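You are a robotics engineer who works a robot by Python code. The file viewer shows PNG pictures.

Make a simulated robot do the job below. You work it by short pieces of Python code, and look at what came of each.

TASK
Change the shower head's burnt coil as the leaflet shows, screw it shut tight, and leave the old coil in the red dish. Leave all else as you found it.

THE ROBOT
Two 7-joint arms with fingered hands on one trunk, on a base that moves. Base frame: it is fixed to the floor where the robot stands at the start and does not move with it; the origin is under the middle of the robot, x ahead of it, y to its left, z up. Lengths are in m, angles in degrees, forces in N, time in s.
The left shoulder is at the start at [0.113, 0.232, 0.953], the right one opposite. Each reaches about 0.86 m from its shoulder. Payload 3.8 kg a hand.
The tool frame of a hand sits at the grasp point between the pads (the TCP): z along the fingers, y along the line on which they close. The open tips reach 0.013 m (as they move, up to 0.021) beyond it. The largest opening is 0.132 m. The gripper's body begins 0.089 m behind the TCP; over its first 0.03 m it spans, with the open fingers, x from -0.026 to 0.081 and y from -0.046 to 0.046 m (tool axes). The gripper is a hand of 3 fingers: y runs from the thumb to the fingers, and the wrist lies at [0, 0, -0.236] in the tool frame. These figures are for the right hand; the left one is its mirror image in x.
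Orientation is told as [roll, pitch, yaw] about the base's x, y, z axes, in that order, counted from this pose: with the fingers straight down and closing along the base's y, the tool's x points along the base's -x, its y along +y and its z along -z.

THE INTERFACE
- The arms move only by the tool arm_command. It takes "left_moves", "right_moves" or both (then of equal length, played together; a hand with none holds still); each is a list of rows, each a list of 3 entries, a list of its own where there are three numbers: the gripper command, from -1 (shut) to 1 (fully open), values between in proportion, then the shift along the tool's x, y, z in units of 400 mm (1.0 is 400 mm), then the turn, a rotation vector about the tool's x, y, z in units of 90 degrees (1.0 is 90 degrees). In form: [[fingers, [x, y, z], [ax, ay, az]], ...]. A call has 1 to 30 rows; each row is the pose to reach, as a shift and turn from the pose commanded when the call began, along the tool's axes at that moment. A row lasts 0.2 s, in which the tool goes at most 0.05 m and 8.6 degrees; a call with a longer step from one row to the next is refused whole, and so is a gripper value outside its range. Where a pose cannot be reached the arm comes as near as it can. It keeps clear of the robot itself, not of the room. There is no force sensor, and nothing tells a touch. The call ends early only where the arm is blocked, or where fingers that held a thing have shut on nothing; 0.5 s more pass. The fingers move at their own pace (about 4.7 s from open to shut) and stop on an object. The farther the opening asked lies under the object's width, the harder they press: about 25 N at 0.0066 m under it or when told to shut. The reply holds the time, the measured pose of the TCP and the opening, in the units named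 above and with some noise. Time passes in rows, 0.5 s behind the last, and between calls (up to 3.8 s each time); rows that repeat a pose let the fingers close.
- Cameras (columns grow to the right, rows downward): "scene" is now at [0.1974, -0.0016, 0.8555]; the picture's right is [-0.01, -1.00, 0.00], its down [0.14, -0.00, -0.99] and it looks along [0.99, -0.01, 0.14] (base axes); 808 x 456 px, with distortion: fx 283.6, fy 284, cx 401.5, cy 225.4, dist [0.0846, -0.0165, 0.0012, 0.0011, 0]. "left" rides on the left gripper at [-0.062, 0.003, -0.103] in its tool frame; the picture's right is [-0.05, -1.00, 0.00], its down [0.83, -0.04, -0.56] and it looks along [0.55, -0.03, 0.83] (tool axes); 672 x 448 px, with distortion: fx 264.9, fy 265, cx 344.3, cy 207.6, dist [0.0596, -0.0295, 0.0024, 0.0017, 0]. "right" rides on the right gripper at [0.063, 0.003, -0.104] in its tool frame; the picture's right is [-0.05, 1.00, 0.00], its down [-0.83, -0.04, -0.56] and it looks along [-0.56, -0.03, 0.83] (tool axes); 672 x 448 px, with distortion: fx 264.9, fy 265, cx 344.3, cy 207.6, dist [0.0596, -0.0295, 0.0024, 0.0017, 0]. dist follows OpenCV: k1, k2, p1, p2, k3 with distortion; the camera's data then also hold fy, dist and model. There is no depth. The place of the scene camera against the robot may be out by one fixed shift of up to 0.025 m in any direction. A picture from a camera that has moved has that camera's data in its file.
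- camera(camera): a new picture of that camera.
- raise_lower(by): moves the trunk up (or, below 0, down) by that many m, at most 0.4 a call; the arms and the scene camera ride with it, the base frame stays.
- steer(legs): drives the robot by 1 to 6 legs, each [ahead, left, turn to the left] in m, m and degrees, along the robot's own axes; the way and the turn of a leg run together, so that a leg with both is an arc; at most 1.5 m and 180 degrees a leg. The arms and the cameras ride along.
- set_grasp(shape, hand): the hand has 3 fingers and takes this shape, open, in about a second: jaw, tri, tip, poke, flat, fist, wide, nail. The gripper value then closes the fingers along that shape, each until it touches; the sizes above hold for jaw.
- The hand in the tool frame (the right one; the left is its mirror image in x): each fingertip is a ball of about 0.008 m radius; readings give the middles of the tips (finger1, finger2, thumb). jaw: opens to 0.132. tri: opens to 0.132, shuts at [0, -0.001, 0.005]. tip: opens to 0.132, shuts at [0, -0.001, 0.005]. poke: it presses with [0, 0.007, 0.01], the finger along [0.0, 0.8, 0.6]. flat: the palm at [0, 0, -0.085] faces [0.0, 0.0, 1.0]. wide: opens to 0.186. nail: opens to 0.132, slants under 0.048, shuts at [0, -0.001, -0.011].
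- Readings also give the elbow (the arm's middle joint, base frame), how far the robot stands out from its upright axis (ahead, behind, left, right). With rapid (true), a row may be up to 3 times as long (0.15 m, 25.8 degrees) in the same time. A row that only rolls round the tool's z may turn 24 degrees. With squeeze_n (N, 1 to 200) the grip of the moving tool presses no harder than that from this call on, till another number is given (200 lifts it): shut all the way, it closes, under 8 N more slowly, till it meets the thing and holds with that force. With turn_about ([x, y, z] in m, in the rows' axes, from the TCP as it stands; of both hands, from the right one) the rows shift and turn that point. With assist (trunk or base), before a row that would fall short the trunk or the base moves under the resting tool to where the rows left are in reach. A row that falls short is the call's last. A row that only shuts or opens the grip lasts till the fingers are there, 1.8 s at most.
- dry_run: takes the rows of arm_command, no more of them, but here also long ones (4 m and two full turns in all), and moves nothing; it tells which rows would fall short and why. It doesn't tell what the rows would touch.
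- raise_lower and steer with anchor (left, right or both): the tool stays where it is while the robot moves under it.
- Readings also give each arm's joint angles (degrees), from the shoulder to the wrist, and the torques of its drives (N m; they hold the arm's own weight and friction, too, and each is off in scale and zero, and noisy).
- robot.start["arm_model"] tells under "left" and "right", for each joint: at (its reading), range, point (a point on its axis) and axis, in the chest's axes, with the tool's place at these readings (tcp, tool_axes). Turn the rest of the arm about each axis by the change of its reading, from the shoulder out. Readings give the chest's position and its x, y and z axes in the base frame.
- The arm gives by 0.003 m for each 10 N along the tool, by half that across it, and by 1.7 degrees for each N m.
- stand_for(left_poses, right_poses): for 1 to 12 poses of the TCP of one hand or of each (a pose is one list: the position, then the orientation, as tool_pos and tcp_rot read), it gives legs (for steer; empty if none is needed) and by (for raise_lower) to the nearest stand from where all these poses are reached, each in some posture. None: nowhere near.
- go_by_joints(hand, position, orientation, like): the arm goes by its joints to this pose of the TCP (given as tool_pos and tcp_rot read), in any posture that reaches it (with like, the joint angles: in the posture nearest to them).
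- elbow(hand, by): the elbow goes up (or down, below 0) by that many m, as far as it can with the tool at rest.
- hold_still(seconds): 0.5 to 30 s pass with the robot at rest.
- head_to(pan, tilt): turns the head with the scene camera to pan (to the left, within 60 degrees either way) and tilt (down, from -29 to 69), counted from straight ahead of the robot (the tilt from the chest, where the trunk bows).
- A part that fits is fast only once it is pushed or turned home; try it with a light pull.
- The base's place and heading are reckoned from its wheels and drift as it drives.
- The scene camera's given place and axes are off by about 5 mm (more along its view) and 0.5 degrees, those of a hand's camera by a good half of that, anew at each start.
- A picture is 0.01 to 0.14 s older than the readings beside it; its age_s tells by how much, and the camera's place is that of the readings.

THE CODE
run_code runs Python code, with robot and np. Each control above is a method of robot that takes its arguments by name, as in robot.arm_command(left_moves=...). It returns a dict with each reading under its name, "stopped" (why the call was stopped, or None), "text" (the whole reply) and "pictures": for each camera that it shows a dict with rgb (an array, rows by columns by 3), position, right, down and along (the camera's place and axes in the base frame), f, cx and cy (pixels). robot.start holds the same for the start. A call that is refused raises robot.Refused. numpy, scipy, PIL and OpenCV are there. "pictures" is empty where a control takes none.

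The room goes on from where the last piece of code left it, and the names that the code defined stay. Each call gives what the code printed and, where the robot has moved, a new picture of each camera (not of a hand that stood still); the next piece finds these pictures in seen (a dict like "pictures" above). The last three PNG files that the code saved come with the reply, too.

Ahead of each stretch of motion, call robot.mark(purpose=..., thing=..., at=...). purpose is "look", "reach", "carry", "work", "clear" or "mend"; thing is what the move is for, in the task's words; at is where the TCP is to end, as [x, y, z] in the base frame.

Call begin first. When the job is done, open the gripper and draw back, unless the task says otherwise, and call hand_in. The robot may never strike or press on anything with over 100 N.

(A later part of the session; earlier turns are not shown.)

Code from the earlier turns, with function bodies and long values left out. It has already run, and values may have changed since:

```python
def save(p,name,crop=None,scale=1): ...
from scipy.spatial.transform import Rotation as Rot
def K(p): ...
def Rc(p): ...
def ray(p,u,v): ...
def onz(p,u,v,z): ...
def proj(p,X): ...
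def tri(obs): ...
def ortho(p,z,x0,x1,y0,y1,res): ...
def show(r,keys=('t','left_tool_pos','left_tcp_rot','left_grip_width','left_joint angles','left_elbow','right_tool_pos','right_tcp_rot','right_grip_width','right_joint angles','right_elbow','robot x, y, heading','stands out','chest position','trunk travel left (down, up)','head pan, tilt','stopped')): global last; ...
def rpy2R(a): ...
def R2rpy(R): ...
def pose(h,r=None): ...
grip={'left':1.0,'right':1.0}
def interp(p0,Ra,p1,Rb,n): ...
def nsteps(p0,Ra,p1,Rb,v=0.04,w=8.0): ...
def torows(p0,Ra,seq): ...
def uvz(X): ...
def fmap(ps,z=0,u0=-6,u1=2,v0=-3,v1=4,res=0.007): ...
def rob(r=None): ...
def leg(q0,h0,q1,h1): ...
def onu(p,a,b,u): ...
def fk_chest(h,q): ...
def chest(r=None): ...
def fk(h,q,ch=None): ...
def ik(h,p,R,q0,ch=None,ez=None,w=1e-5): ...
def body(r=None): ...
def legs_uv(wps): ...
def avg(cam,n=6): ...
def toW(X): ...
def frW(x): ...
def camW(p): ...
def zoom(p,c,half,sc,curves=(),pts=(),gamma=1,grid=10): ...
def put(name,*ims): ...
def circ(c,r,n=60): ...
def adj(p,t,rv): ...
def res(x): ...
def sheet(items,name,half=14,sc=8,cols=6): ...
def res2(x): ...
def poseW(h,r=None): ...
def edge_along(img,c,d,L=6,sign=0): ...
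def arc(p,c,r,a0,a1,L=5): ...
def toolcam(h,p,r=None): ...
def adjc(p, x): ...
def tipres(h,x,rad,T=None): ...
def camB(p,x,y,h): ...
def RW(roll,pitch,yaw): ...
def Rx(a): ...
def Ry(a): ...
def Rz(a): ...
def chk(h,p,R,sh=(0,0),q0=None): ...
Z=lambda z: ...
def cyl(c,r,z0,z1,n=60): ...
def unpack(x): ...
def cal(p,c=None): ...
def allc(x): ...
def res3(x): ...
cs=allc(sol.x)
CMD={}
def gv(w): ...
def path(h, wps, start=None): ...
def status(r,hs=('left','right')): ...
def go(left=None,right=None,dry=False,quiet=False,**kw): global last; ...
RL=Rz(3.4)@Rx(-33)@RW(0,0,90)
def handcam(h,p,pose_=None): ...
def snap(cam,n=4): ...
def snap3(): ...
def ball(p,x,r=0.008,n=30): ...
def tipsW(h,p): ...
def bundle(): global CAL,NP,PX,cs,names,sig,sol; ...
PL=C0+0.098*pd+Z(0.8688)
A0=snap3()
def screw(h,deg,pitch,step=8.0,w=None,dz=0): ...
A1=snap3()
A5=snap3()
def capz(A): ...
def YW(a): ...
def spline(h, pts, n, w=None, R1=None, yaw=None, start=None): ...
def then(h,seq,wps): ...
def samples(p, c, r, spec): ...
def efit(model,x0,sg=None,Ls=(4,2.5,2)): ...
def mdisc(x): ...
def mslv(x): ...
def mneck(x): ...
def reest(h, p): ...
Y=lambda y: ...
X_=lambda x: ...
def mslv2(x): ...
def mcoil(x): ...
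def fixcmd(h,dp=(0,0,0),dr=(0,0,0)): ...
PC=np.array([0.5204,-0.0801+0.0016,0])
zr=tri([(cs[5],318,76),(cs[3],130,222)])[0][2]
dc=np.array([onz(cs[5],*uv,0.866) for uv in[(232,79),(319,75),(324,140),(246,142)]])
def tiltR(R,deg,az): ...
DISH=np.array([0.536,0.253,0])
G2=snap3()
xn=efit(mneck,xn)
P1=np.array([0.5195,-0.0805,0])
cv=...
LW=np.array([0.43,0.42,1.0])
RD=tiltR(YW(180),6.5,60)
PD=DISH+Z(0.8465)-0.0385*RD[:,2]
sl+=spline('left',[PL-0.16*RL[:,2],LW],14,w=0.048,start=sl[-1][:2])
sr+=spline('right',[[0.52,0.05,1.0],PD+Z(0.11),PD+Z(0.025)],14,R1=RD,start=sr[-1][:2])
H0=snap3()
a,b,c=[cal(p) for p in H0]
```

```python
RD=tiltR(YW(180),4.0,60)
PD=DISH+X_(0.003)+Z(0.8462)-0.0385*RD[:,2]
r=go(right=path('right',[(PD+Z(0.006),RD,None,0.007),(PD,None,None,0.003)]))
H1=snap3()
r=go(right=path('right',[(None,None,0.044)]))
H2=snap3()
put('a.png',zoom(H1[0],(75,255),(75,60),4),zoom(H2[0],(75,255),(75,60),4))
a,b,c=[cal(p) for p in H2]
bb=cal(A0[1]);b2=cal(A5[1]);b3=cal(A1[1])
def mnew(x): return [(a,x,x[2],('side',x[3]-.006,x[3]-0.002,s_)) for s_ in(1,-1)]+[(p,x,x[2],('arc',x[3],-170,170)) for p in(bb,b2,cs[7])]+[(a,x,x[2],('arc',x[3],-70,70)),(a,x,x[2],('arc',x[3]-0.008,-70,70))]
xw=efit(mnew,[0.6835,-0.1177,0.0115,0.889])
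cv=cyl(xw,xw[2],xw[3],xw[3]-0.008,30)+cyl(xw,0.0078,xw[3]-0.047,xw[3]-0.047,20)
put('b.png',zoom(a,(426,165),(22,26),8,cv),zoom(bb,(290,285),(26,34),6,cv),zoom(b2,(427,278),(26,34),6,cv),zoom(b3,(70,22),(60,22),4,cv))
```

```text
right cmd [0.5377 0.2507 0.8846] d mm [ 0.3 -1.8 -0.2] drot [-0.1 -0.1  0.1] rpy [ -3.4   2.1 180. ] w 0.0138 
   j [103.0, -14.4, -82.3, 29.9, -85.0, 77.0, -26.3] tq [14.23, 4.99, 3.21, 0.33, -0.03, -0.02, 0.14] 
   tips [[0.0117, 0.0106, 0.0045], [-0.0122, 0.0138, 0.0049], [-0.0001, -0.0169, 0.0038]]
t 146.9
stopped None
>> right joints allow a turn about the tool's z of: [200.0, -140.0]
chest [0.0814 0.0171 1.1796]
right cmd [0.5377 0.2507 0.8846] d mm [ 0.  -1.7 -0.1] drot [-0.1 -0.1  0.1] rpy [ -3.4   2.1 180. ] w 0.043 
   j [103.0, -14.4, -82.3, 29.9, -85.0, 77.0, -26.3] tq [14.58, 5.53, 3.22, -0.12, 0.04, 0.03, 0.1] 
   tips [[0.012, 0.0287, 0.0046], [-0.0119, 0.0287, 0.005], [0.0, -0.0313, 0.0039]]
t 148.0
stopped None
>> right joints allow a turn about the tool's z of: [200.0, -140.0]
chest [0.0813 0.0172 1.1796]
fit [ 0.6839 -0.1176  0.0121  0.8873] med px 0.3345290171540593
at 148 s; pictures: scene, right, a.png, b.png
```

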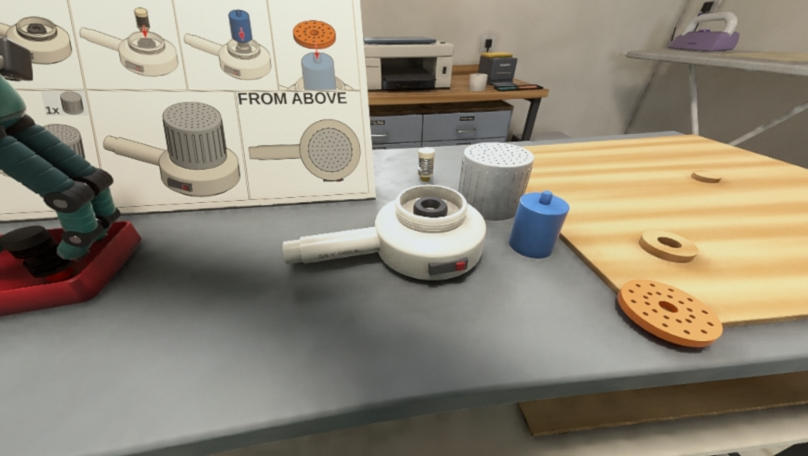

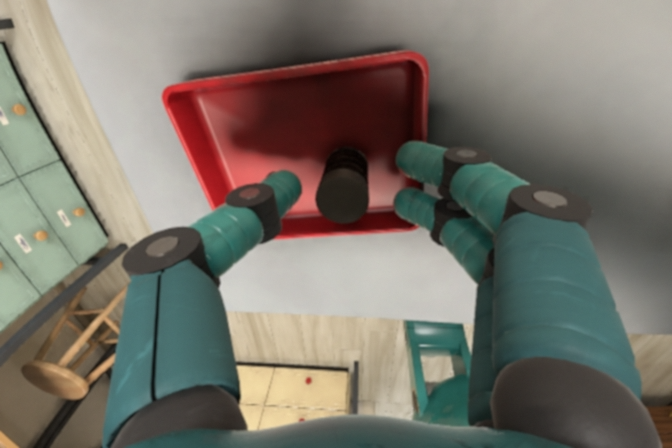

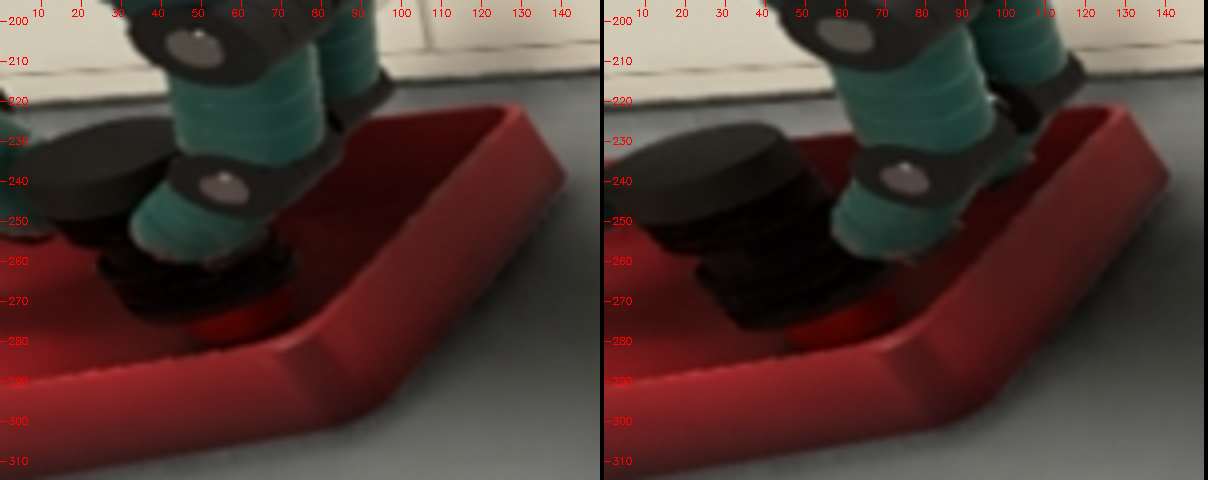

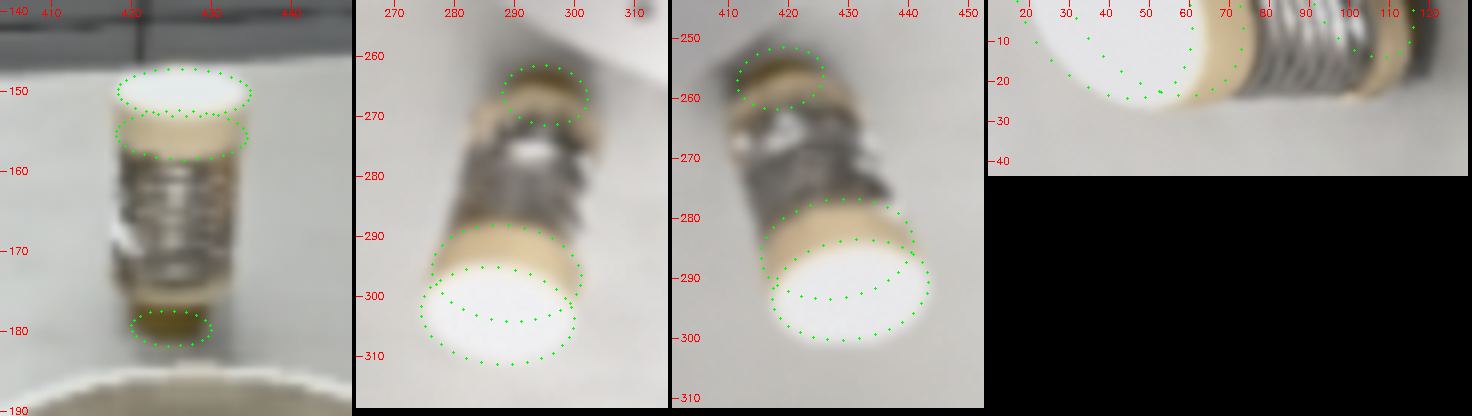

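```python
PN=np.array([0.6828,-0.1176+0.0016,0])
robot.mark(purpose="reach",thing="new coil",at=list(frW(PN+Z(0.882))))
sr=path('right',[(PD+Z(0.036),None,None,0.018)])
sr+=spline('right',[PD+Z(0.14),[0.50,-0.10,1.0],PN+Z(1.0),PN+Z(0.915)],17,R1=YW(180),start=sr[-1][:2])
sl=[(CMD['left'][0],CMD['left'][1],grip['left'])]*3
sl+=spline('left',[PL-0.16*RL[:,2],PL-0.025*RL[:,2]],16)
print(np.array([np.r_[r_[0],l[0]-r_[0]] for l,r_ in zip(sl,sr)]))
go(sl,sr,dry=True)
```

```text
[[ 0.5377  0.2507  0.9026 -0.1077  0.1693  0.0974]
 [ 0.5377  0.2507  0.9206 -0.1077  0.1693  0.0794]
 [ 0.5373  0.2471  0.9368 -0.1073  0.1729  0.0632]
 [ 0.5365  0.2342  0.9534 -0.1027  0.1705  0.0467]
 [ 0.5357  0.2133  0.967  -0.0971  0.1719  0.033 ]
 [ 0.5358  0.187   0.9774 -0.0915  0.1749  0.0221]
 [ 0.5372  0.1571  0.9851 -0.0865  0.1786  0.0134]
 [ 0.5401  0.1246  0.9907 -0.0826  0.1824  0.0061]
 [ 0.5451  0.0907  0.9944 -0.0804  0.1859 -0.0003]
 [ 0.5525  0.0561  0.9963 -0.0804  0.1889 -0.006 ]
 [ 0.5626  0.0218  0.9965 -0.0832  0.1911 -0.0114]
 [ 0.5756 -0.0111  0.9949 -0.0891  0.1923 -0.0167]
 [ 0.5916 -0.0415  0.9913 -0.0986  0.1918 -0.0218]
 [ 0.6104 -0.068   0.9854 -0.1115  0.1894 -0.0266]
 [ 0.6311 -0.0893  0.9768 -0.1273  0.1844 -0.0306]
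 [ 0.6519 -0.1042  0.9649 -0.1442  0.1767 -0.0328]
 [ 0.6695 -0.1126  0.9494 -0.159   0.1667 -0.0323]
 [ 0.68   -0.1156  0.9314 -0.168   0.156  -0.0289]
 [ 0.6828 -0.116   0.915  -0.17    0.1471 -0.0252]]
19 ['every row is in reach', 'left fingertips at the last pose, as now bent (base frame): [[-4.312, -0.694, 0.879], [-4.293, -0.686, 0.892], [-4.33, -0.632, 0.886]]', 'right fingertips at the last pose, as now bent (base frame): [[-4.219, -0.43, 0.909], [-4.21, -0.452, 0.909], [-4.27, -0.462, 0.91]]']
at 148 s; pictures: scene
```

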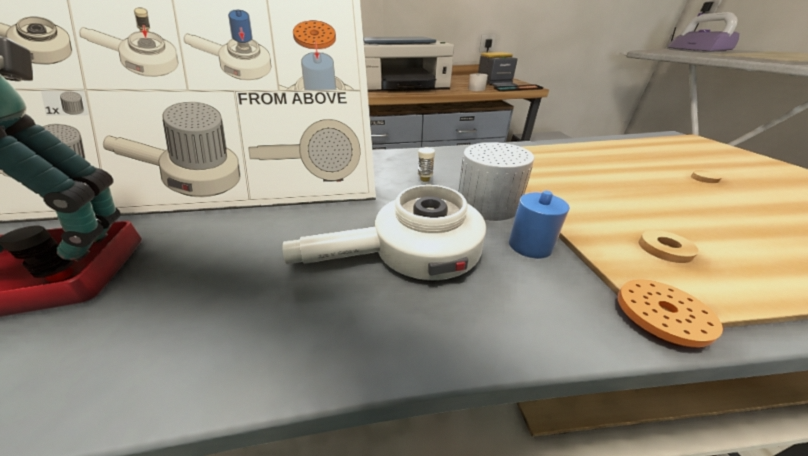

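```python
sl=then('left',sl,[(PL,None,None,0.0125)])
sr=then('right',sr,[(PN+Z(0.905),None,None,0.005)])
r=go(sl,sr)
I0=snap3()
a,b,c=[cal(p) for p in I0]
def mnew2(x): return [(b,x,0.0117,('arc',0.8885,-170,170))]
xw2=efit(mnew2,xw[:2],Ls=(6,3,2));print(I0[1]['dgiven'])
xn=efit(mneck,xn)
cv=cyl(xw2,0.0117,0.8885,0.8805,30)
tp=tipsW('right',a)
put('a.png',zoom(a,(426,150),(45,45),7,cv+[ball(a,x) for x in tp]),zoom(b,(350,165),(70,55),6,cv))
put('b.png',zoom(c,(345,200),(90,110),3),zoom(A0[2],(345,200),(90,110),3))
```

```text
left cmd [0.5136 0.0175 0.8688] d mm [-0.  -0.9  0.1] drot [-0.   0.1 -0.1] rpy [ 0.1 33.  93.4] w 0.0476 
   j [84.6, 50.5, -89.8, 106.8, -88.7, 37.9, 73.2] tq [14.81, 3.7, 6.07, 0.48, 0.1, -0.55, 0.04] 
   tips [[-0.0119, 0.0319, 0.0047], [0.0124, 0.0311, 0.0053], [-0.0005, -0.0331, 0.0043]]
right cmd [ 0.6828 -0.116   0.905 ] d mm [-0.2 -0.2  1.1] drot [ 0.1 -0.2  0.1] rpy [  -0.1    0.2 -179.9] w 0.043 
   j [91.5, 35.2, -81.4, 57.4, -85.6, 81.1, -49.8] tq [17.67, 5.24, 5.24, 0.75, 0.03, 0.04, 0.13] 
   tips [[0.0118, 0.0306, 0.0053], [-0.0126, 0.03, 0.0046], [0.0, -0.0313, 0.0039]]
t 152.7
stopped None
>> left joints allow a turn about the tool's z of: [240.0, -100.0]
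>> right joints allow a turn about the tool's z of: [220.0, -120.0]
chest [0.0792 0.0177 1.1802]
fit [ 0.6831 -0.1153] med px 0.2976800639595698
[-0.0001 -0.0006  0.0006]
fit [ 0.5194 -0.08    0.035   0.0298  0.9006] med px 0.10100262036472236
at 153 s; pictures: scene, right, left, a.png, b.png
```

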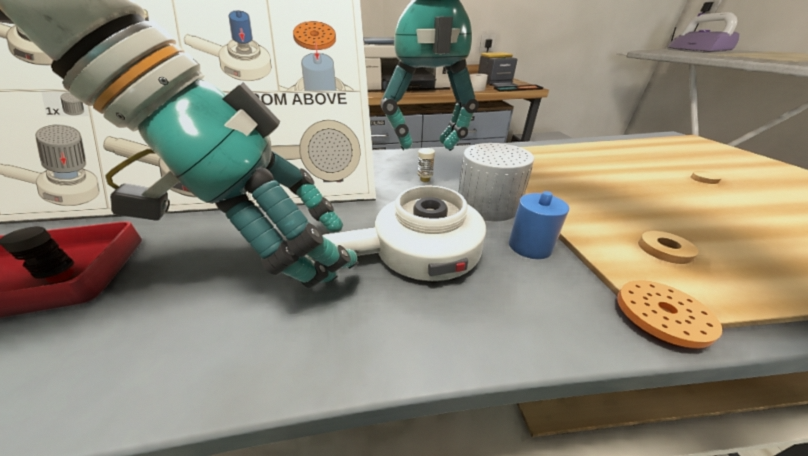

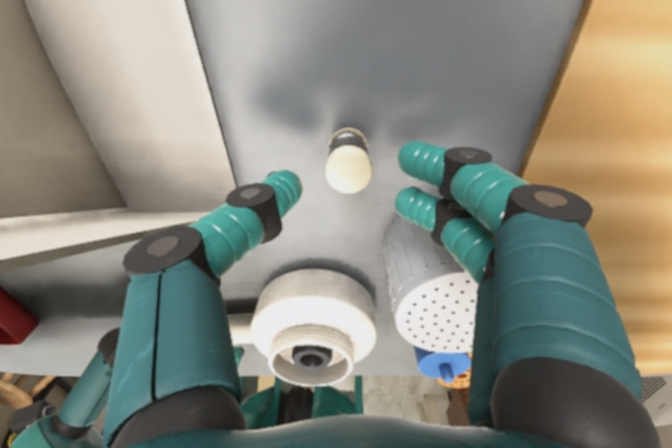

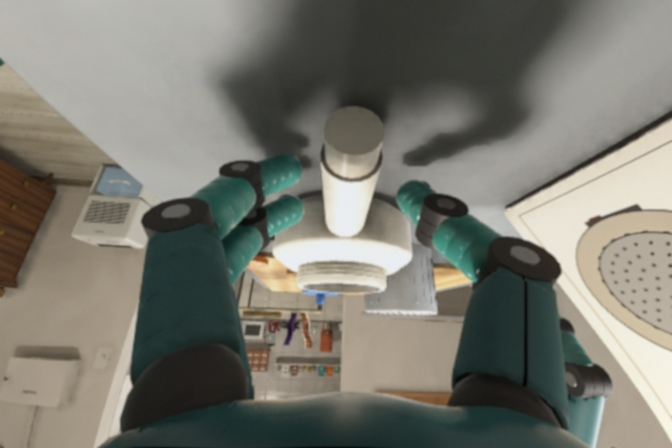

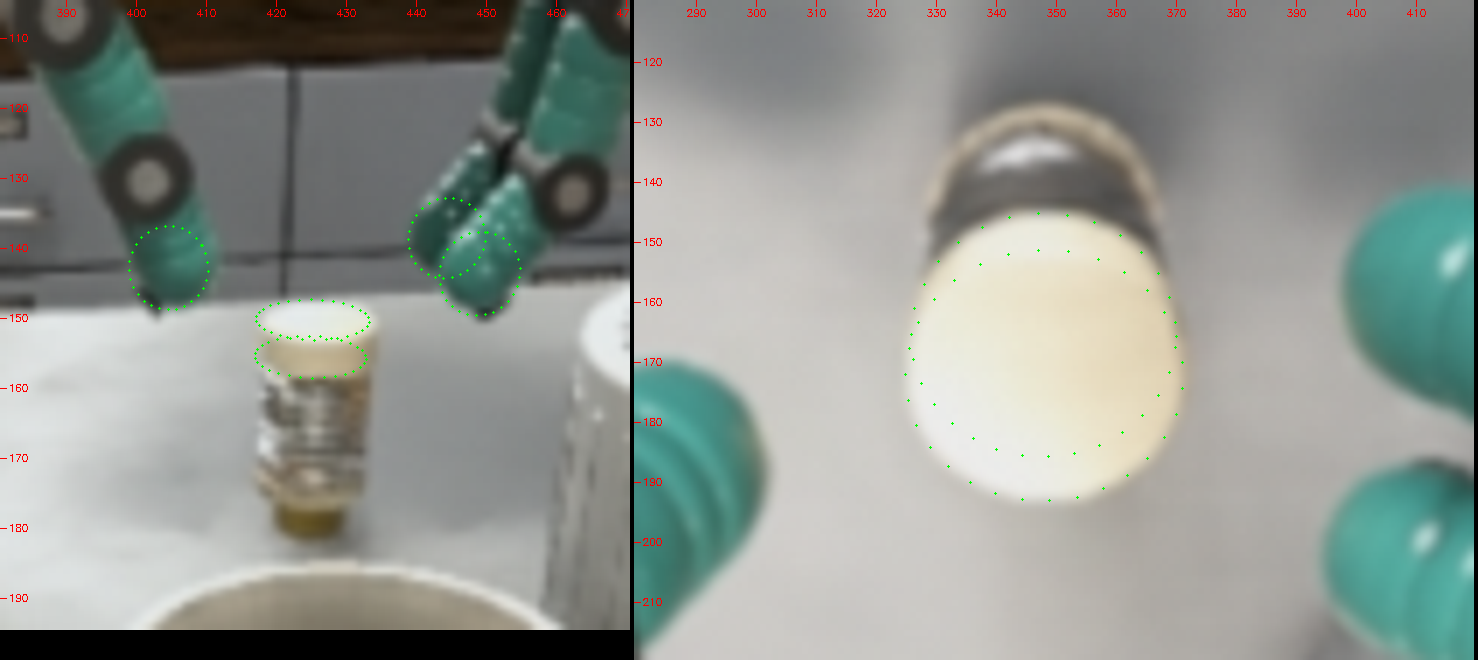

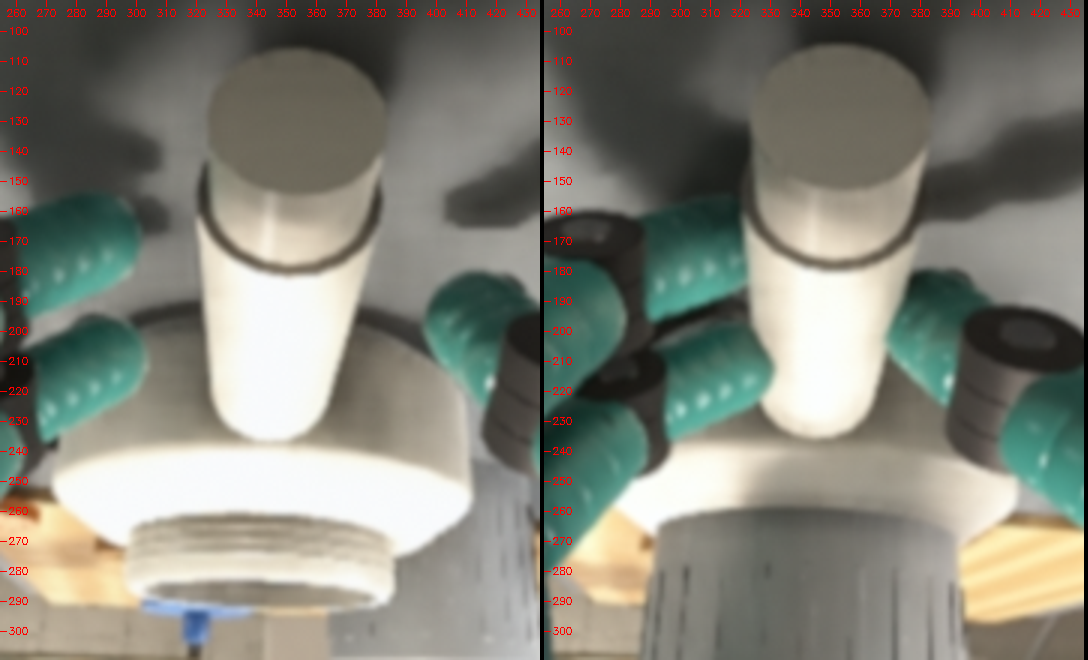

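```python
PN=np.array([0.6831,-0.1140,0])
r=go(path('left',[(None,None,0)]),path('right',[(PN+Z(0.880),None,0.038,0.0085),(None,None,0)]))
I1=snap3()
robot.mark(purpose="carry",thing="new coil",at=list(frW(PC+Z(0.924))))
PC=np.array([0.520,-0.0802+0.0012,0])
sr=path('right',[(PN+Z(0.90),None,None,0.01)])
sr+=spline('right',[PN+Z(0.99),PC+Z(1.01),PC+Z(0.962)],11,start=sr[-1][:2])
sr=then('right',sr,[(PC+Z(0.948),None,None,0.007)])
print(np.array([p for p,_,_ in sr]))
put('a.png',zoom(I1[0],(426,160),(45,45),6),zoom(I1[1],(350,175),(70,55),5))
```

```text
left cmd [0.5136 0.0175 0.8688] d mm [ 0.3 -0.9 -0.2] drot [-0.   0.1  0. ] rpy [ 0.1 33.  93.5] w 0.0196 
   j [84.6, 50.5, -89.8, 106.7, -88.6, 37.9, 73.1] tq [15.08, 4.54, 6.09, 1.06, 0.05, -0.46, 0.13] 
   tips [[-0.0126, 0.019, 0.0054], [0.0118, 0.0178, 0.0052], [-0.0006, -0.0163, 0.0041]]
right cmd [ 0.6831 -0.114   0.88  ] d mm [ 0.9  0.3 -0.3] drot [ 0.1 -0.2  0.1] rpy [  -0.1    0.2 -179.9] w 0.0176 
   j [89.7, 33.4, -82.0, 55.3, -86.5, 79.1, -50.5] tq [17.85, 5.13, 5.28, 0.13, 0.03, 0.09, 0.1] 
   tips [[0.0121, 0.0132, 0.0044], [-0.0118, 0.015, 0.005], [-0.0003, -0.018, 0.0029]]
t 155.6
stopped None
>> left joints allow a turn about the tool's z of: [240.0, -100.0]
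>> right joints allow a turn about the tool's z of: [220.0, -120.0]
chest [0.0792 0.0177 1.1801]
[[ 0.6831 -0.114   0.89  ]
 [ 0.6831 -0.114   0.9   ]
 [ 0.682  -0.1138  0.9126]
 [ 0.6768 -0.1126  0.929 ]
 [ 0.6656 -0.1103  0.9462]
 [ 0.6487 -0.1066  0.9616]
 [ 0.6276 -0.1021  0.9737]
 [ 0.6043 -0.0971  0.982 ]
 [ 0.5805 -0.092   0.9865]
 [ 0.5578 -0.0871  0.987 ]
 [ 0.538  -0.0829  0.983 ]
 [ 0.5241 -0.0799  0.9737]
 [ 0.52   -0.079   0.962 ]
 [ 0.52   -0.079   0.955 ]
 [ 0.52   -0.079   0.948 ]]
at 156 s; pictures: scene, right, left, a.png
```

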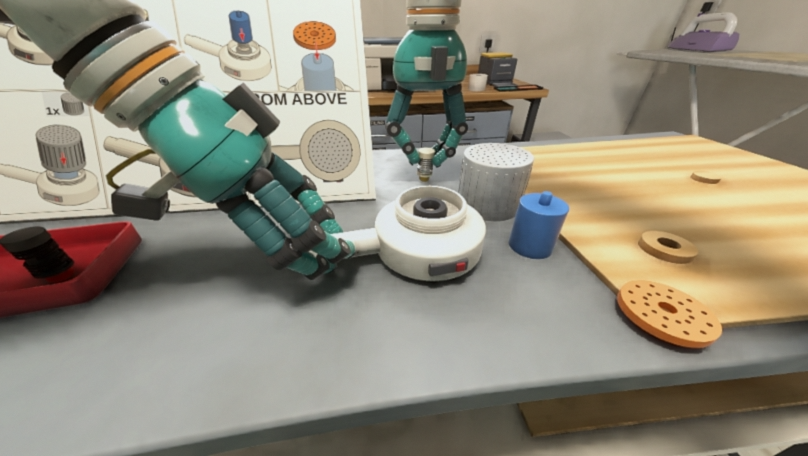

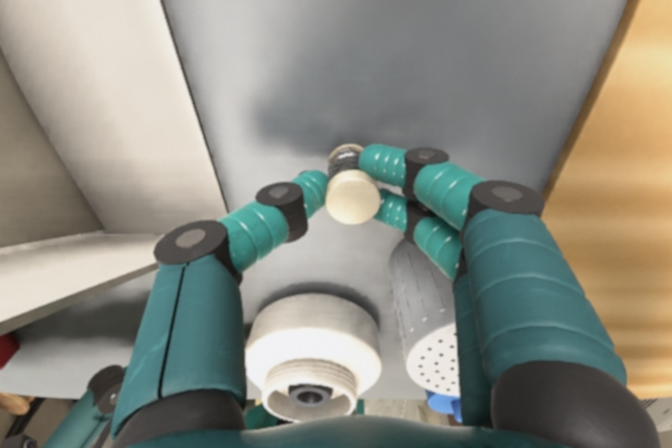

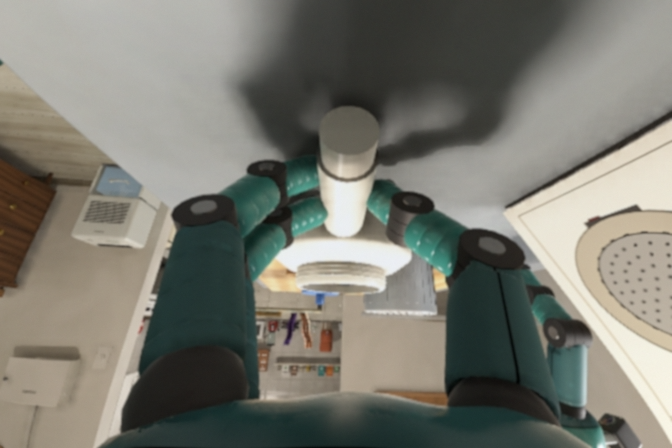

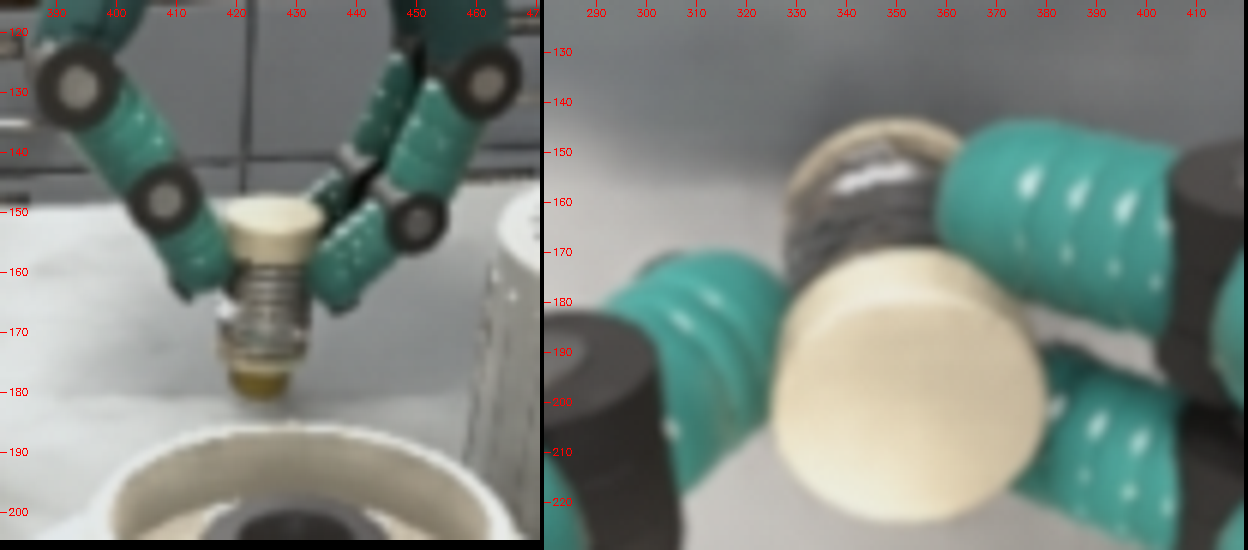

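```python
r=go(right=sr)
I2=snap3()
a,b,c=[cal(p) for p in I2]
xn=efit(mneck,xn)
P1=np.array([0.520,-0.0802,0])
def coilcv(P1,zt): return cyl(P1,0.0117,zt,zt-0.008,30)+cyl(P1,0.0117,zt-0.0335,zt-0.0365,30)+cyl(P1,0.0078,zt-0.047,zt-0.047,20)
cv=coilcv(xn,0.9565)+[circ([xn[0],xn[1],xn[4]],xn[3])]+cyl(xn,0.009,0.896,0.896,24)
put('a.png',zoom(a,(434,175),(40,45),10,cv,gamma=0.8),zoom(c,(342,330),(45,55),8,cv,gamma=0.8))
put('b.png',zoom(b,(350,160),(60,70),6,cv,gamma=0.7))
```

```text
right cmd [ 0.52  -0.079  0.948] d mm [0.9 0.7 0.8] drot [0.1 0.3 0.1] rpy [  -0.1   -0.3 -179.9] w 0.0166 
   j [94.6, 50.0, -80.9, 105.3, -85.6, 81.4, -15.7] tq [15.2, 4.83, 6.95, 0.35, 0.01, 0.07, 0.15] 
   tips [[0.0117, 0.0124, 0.0032], [-0.0118, 0.015, 0.005], [-0.0006, -0.0164, 0.0032]]
t 159.1
stopped None
>> right joints allow a turn about the tool's z of: [190.0, -150.0]
chest [0.0791 0.0178 1.1802]
fit [ 0.5191 -0.0797  0.035   0.0299  0.9007] med px 0.09848293906111194
at 159 s; pictures: scene, right, a.png, b.png
```

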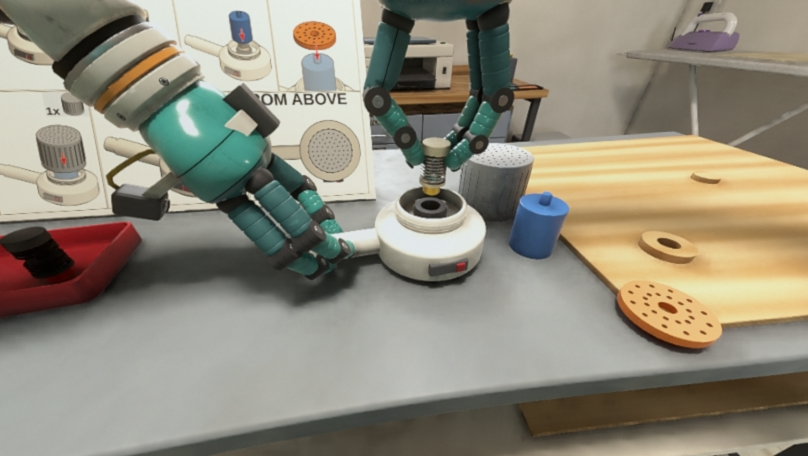

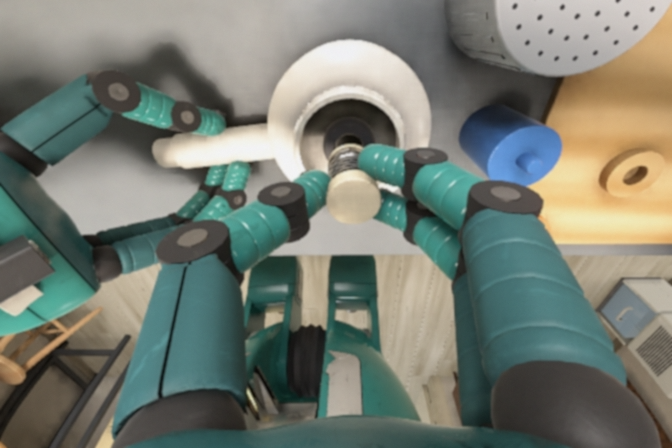

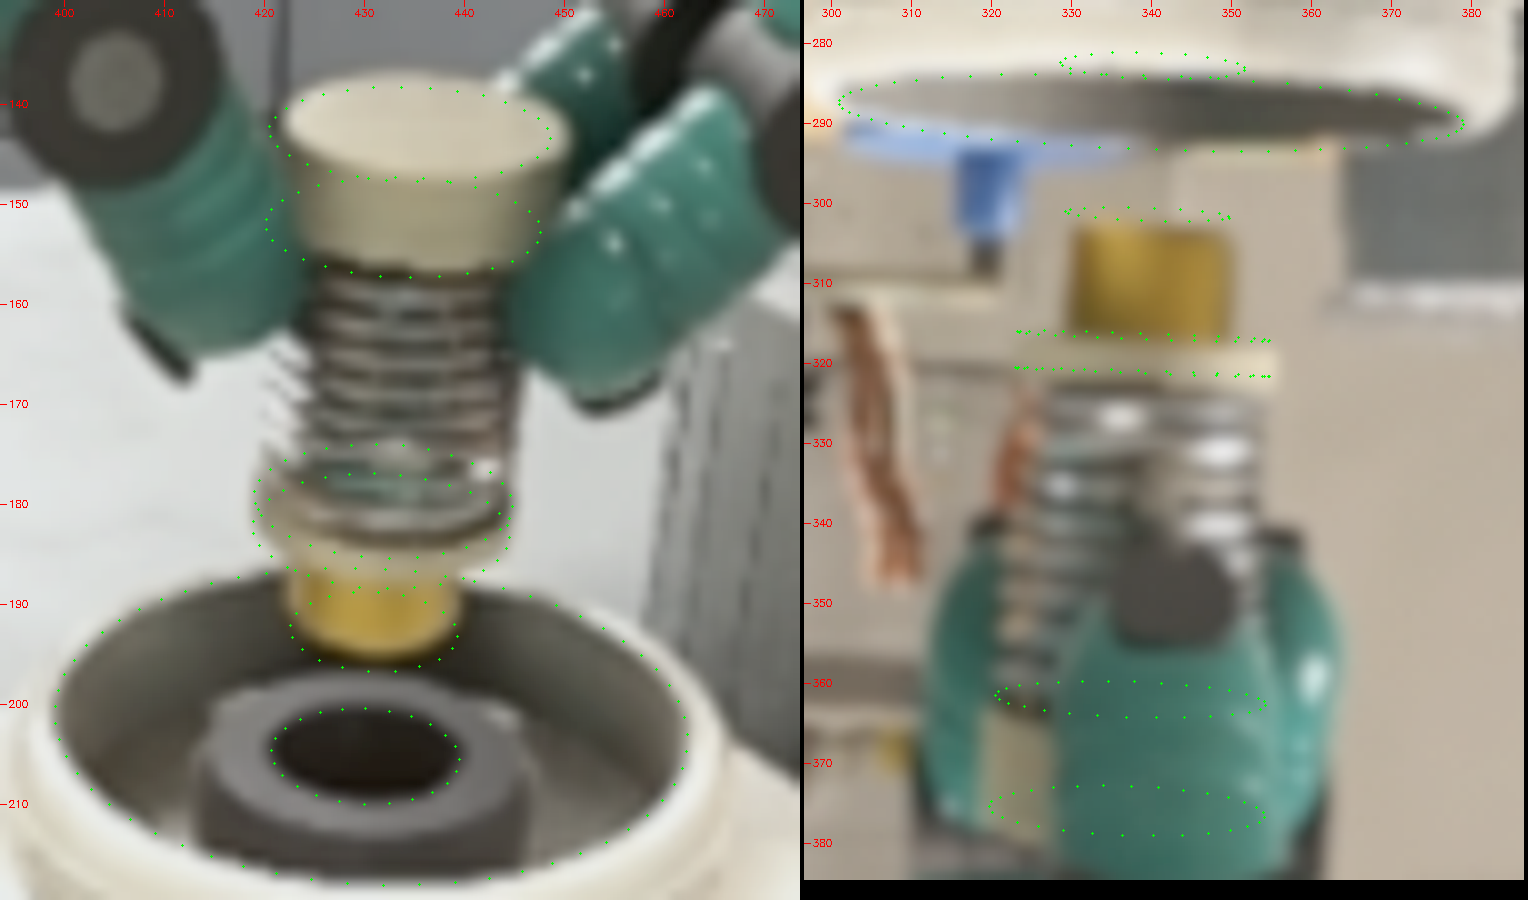

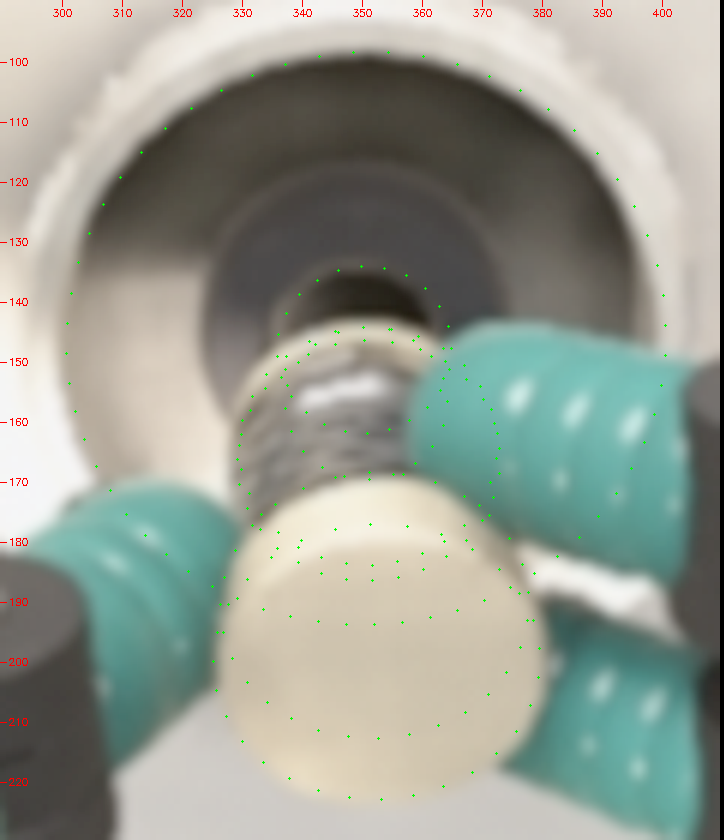

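```python
p,R=CMD['right'];piv=p-Z(0.0375)
M=Rot.from_rotvec(np.radians([-1.5,0.8,0])).as_matrix()
p1=piv+M@(p-piv)+[-0.0003,0,-0.0125]
r=go(right=path('right',[(p1,M@R,None,0.004)]))
I3=snap3()
a,b,c=[cal(p) for p in I3]
xn=efit(mneck,xn)
cv=coilcv(xn,0.945)+[circ([xn[0],xn[1],xn[4]],xn[3])]
put('a.png',zoom(a,(434,185),(35,40),11,cv,gamma=0.8),zoom(c,(342,322),(42,48),9,cv,gamma=0.8))
put('b.png',zoom(b,(350,160),(60,70),6,cv,gamma=0.7))
```

```text
right cmd [ 0.5202 -0.078   0.9355] d mm [-0.9  0.2 -1. ] drot [0.1 0.4 0.1] rpy [   1.4   -1.2 -179.9] w 0.0168 
   j [94.1, 48.1, -82.1, 103.7, -86.4, 82.0, -15.7] tq [14.8, 3.86, 6.48, 0.24, 0.0, 0.11, 0.15] 
   tips [[0.0117, 0.0124, 0.0032], [-0.0118, 0.015, 0.005], [-0.0006, -0.0164, 0.0032]]
t 160.4
stopped None
>> right joints allow a turn about the tool's z of: [190.0, -150.0]
chest [0.0789 0.0177 1.1802]
fit [ 0.5191 -0.0798  0.035   0.0299  0.9007] med px 0.07155668580025878
at 160 s; pictures: scene, right, a.png, b.png
```

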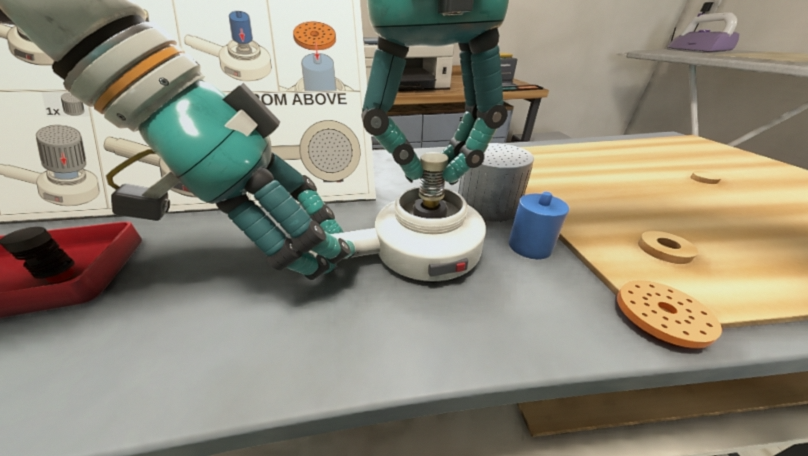

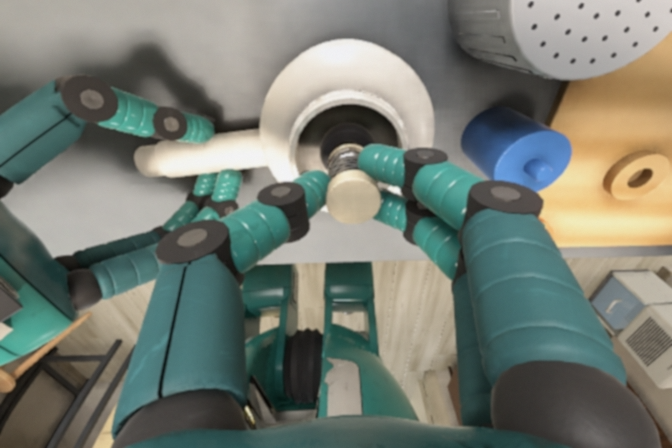

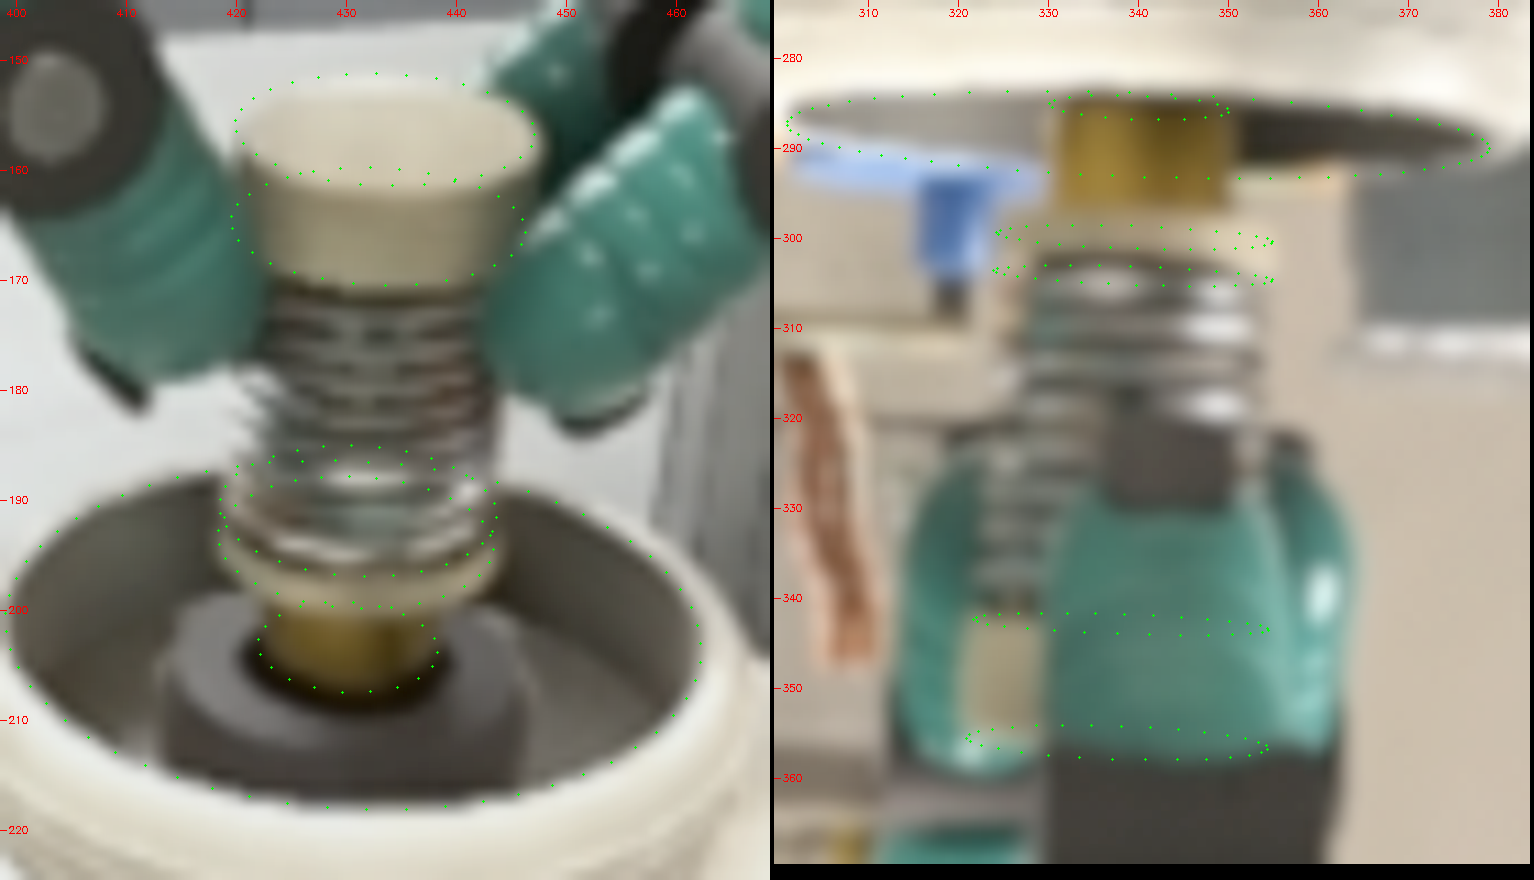

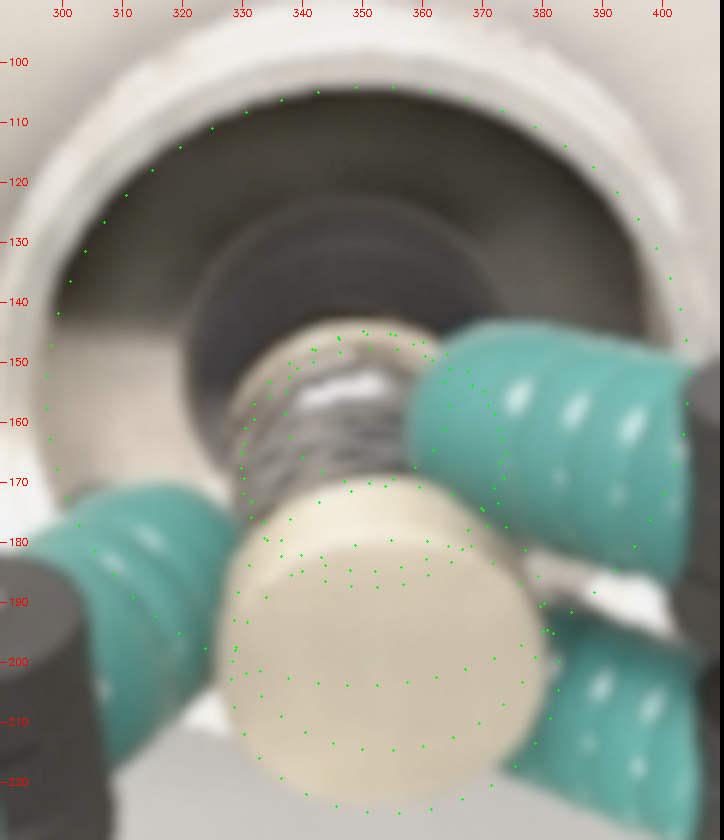

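```python
p,R=CMD['right']
robot.mark(purpose="work",thing="new coil (press in till it clicks)",at=list(frW(p-Z(0.011))))
r=go(right=path('right',[(p+[0,0.0002,-0.016],None,None,0.002)]));status(r,('left',))
I4=snap3()
a,b,c=[cal(p) for p in I4]
xn=efit(mneck,xn)
cv=coilcv(xn,xn[4]+0.0326)+[circ([xn[0],xn[1],xn[4]],xn[3])]
put('a.png',zoom(a,(434,185),(35,40),11,cv,gamma=0.8),zoom(c,(342,322),(42,48),9,cv,gamma=0.8))
put('b.png',zoom(b,(350,160),(60,70),6,cv,gamma=0.7))
```

```text
right cmd [ 0.5202 -0.0778  0.9195] d mm [ 0.3 -0.1  3.6] drot [-0.1  0.1  0. ] rpy [  1.6  -0.9 180. ] w 0.0173 
   j [93.0, 47.5, -82.6, 103.4, -87.8, 81.0, -15.5] tq [11.95, 2.32, 3.94, 0.77, 0.24, -0.2, 0.12] 
   tips [[0.0117, 0.0124, 0.0032], [-0.0118, 0.015, 0.005], [-0.0006, -0.0164, 0.0032]]
t 162.5
stopped None
>> right joints allow a turn about the tool's z of: [190.0, -150.0]
chest [0.0779 0.0174 1.181 ]
left cmd [0.5136 0.0175 0.8688] d mm [ 0.1 -0.8 -0.3] drot [-0.   0.   0.1] rpy [ 0.  33.  93.5] w 0.0199 
   j [84.5, 50.4, -89.8, 106.6, -88.6, 37.8, 73.0] tq [14.55, 4.9, 5.91, 1.29, 0.14, -0.42, 0.16] 
   tips [[-0.0126, 0.019, 0.0054], [0.0125, 0.0177, 0.0044], [-0.0006, -0.0163, 0.0041]]
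t 162.5
stopped None
>> right joints allow a turn about the tool's z of: [190.0, -150.0]
chest [0.0779 0.0174 1.181 ]
fit [ 0.5192 -0.0797  0.0351  0.0299  0.9007] med px 0.12472626600825319
at 163 s; pictures: scene, right, a.png, b.png
```

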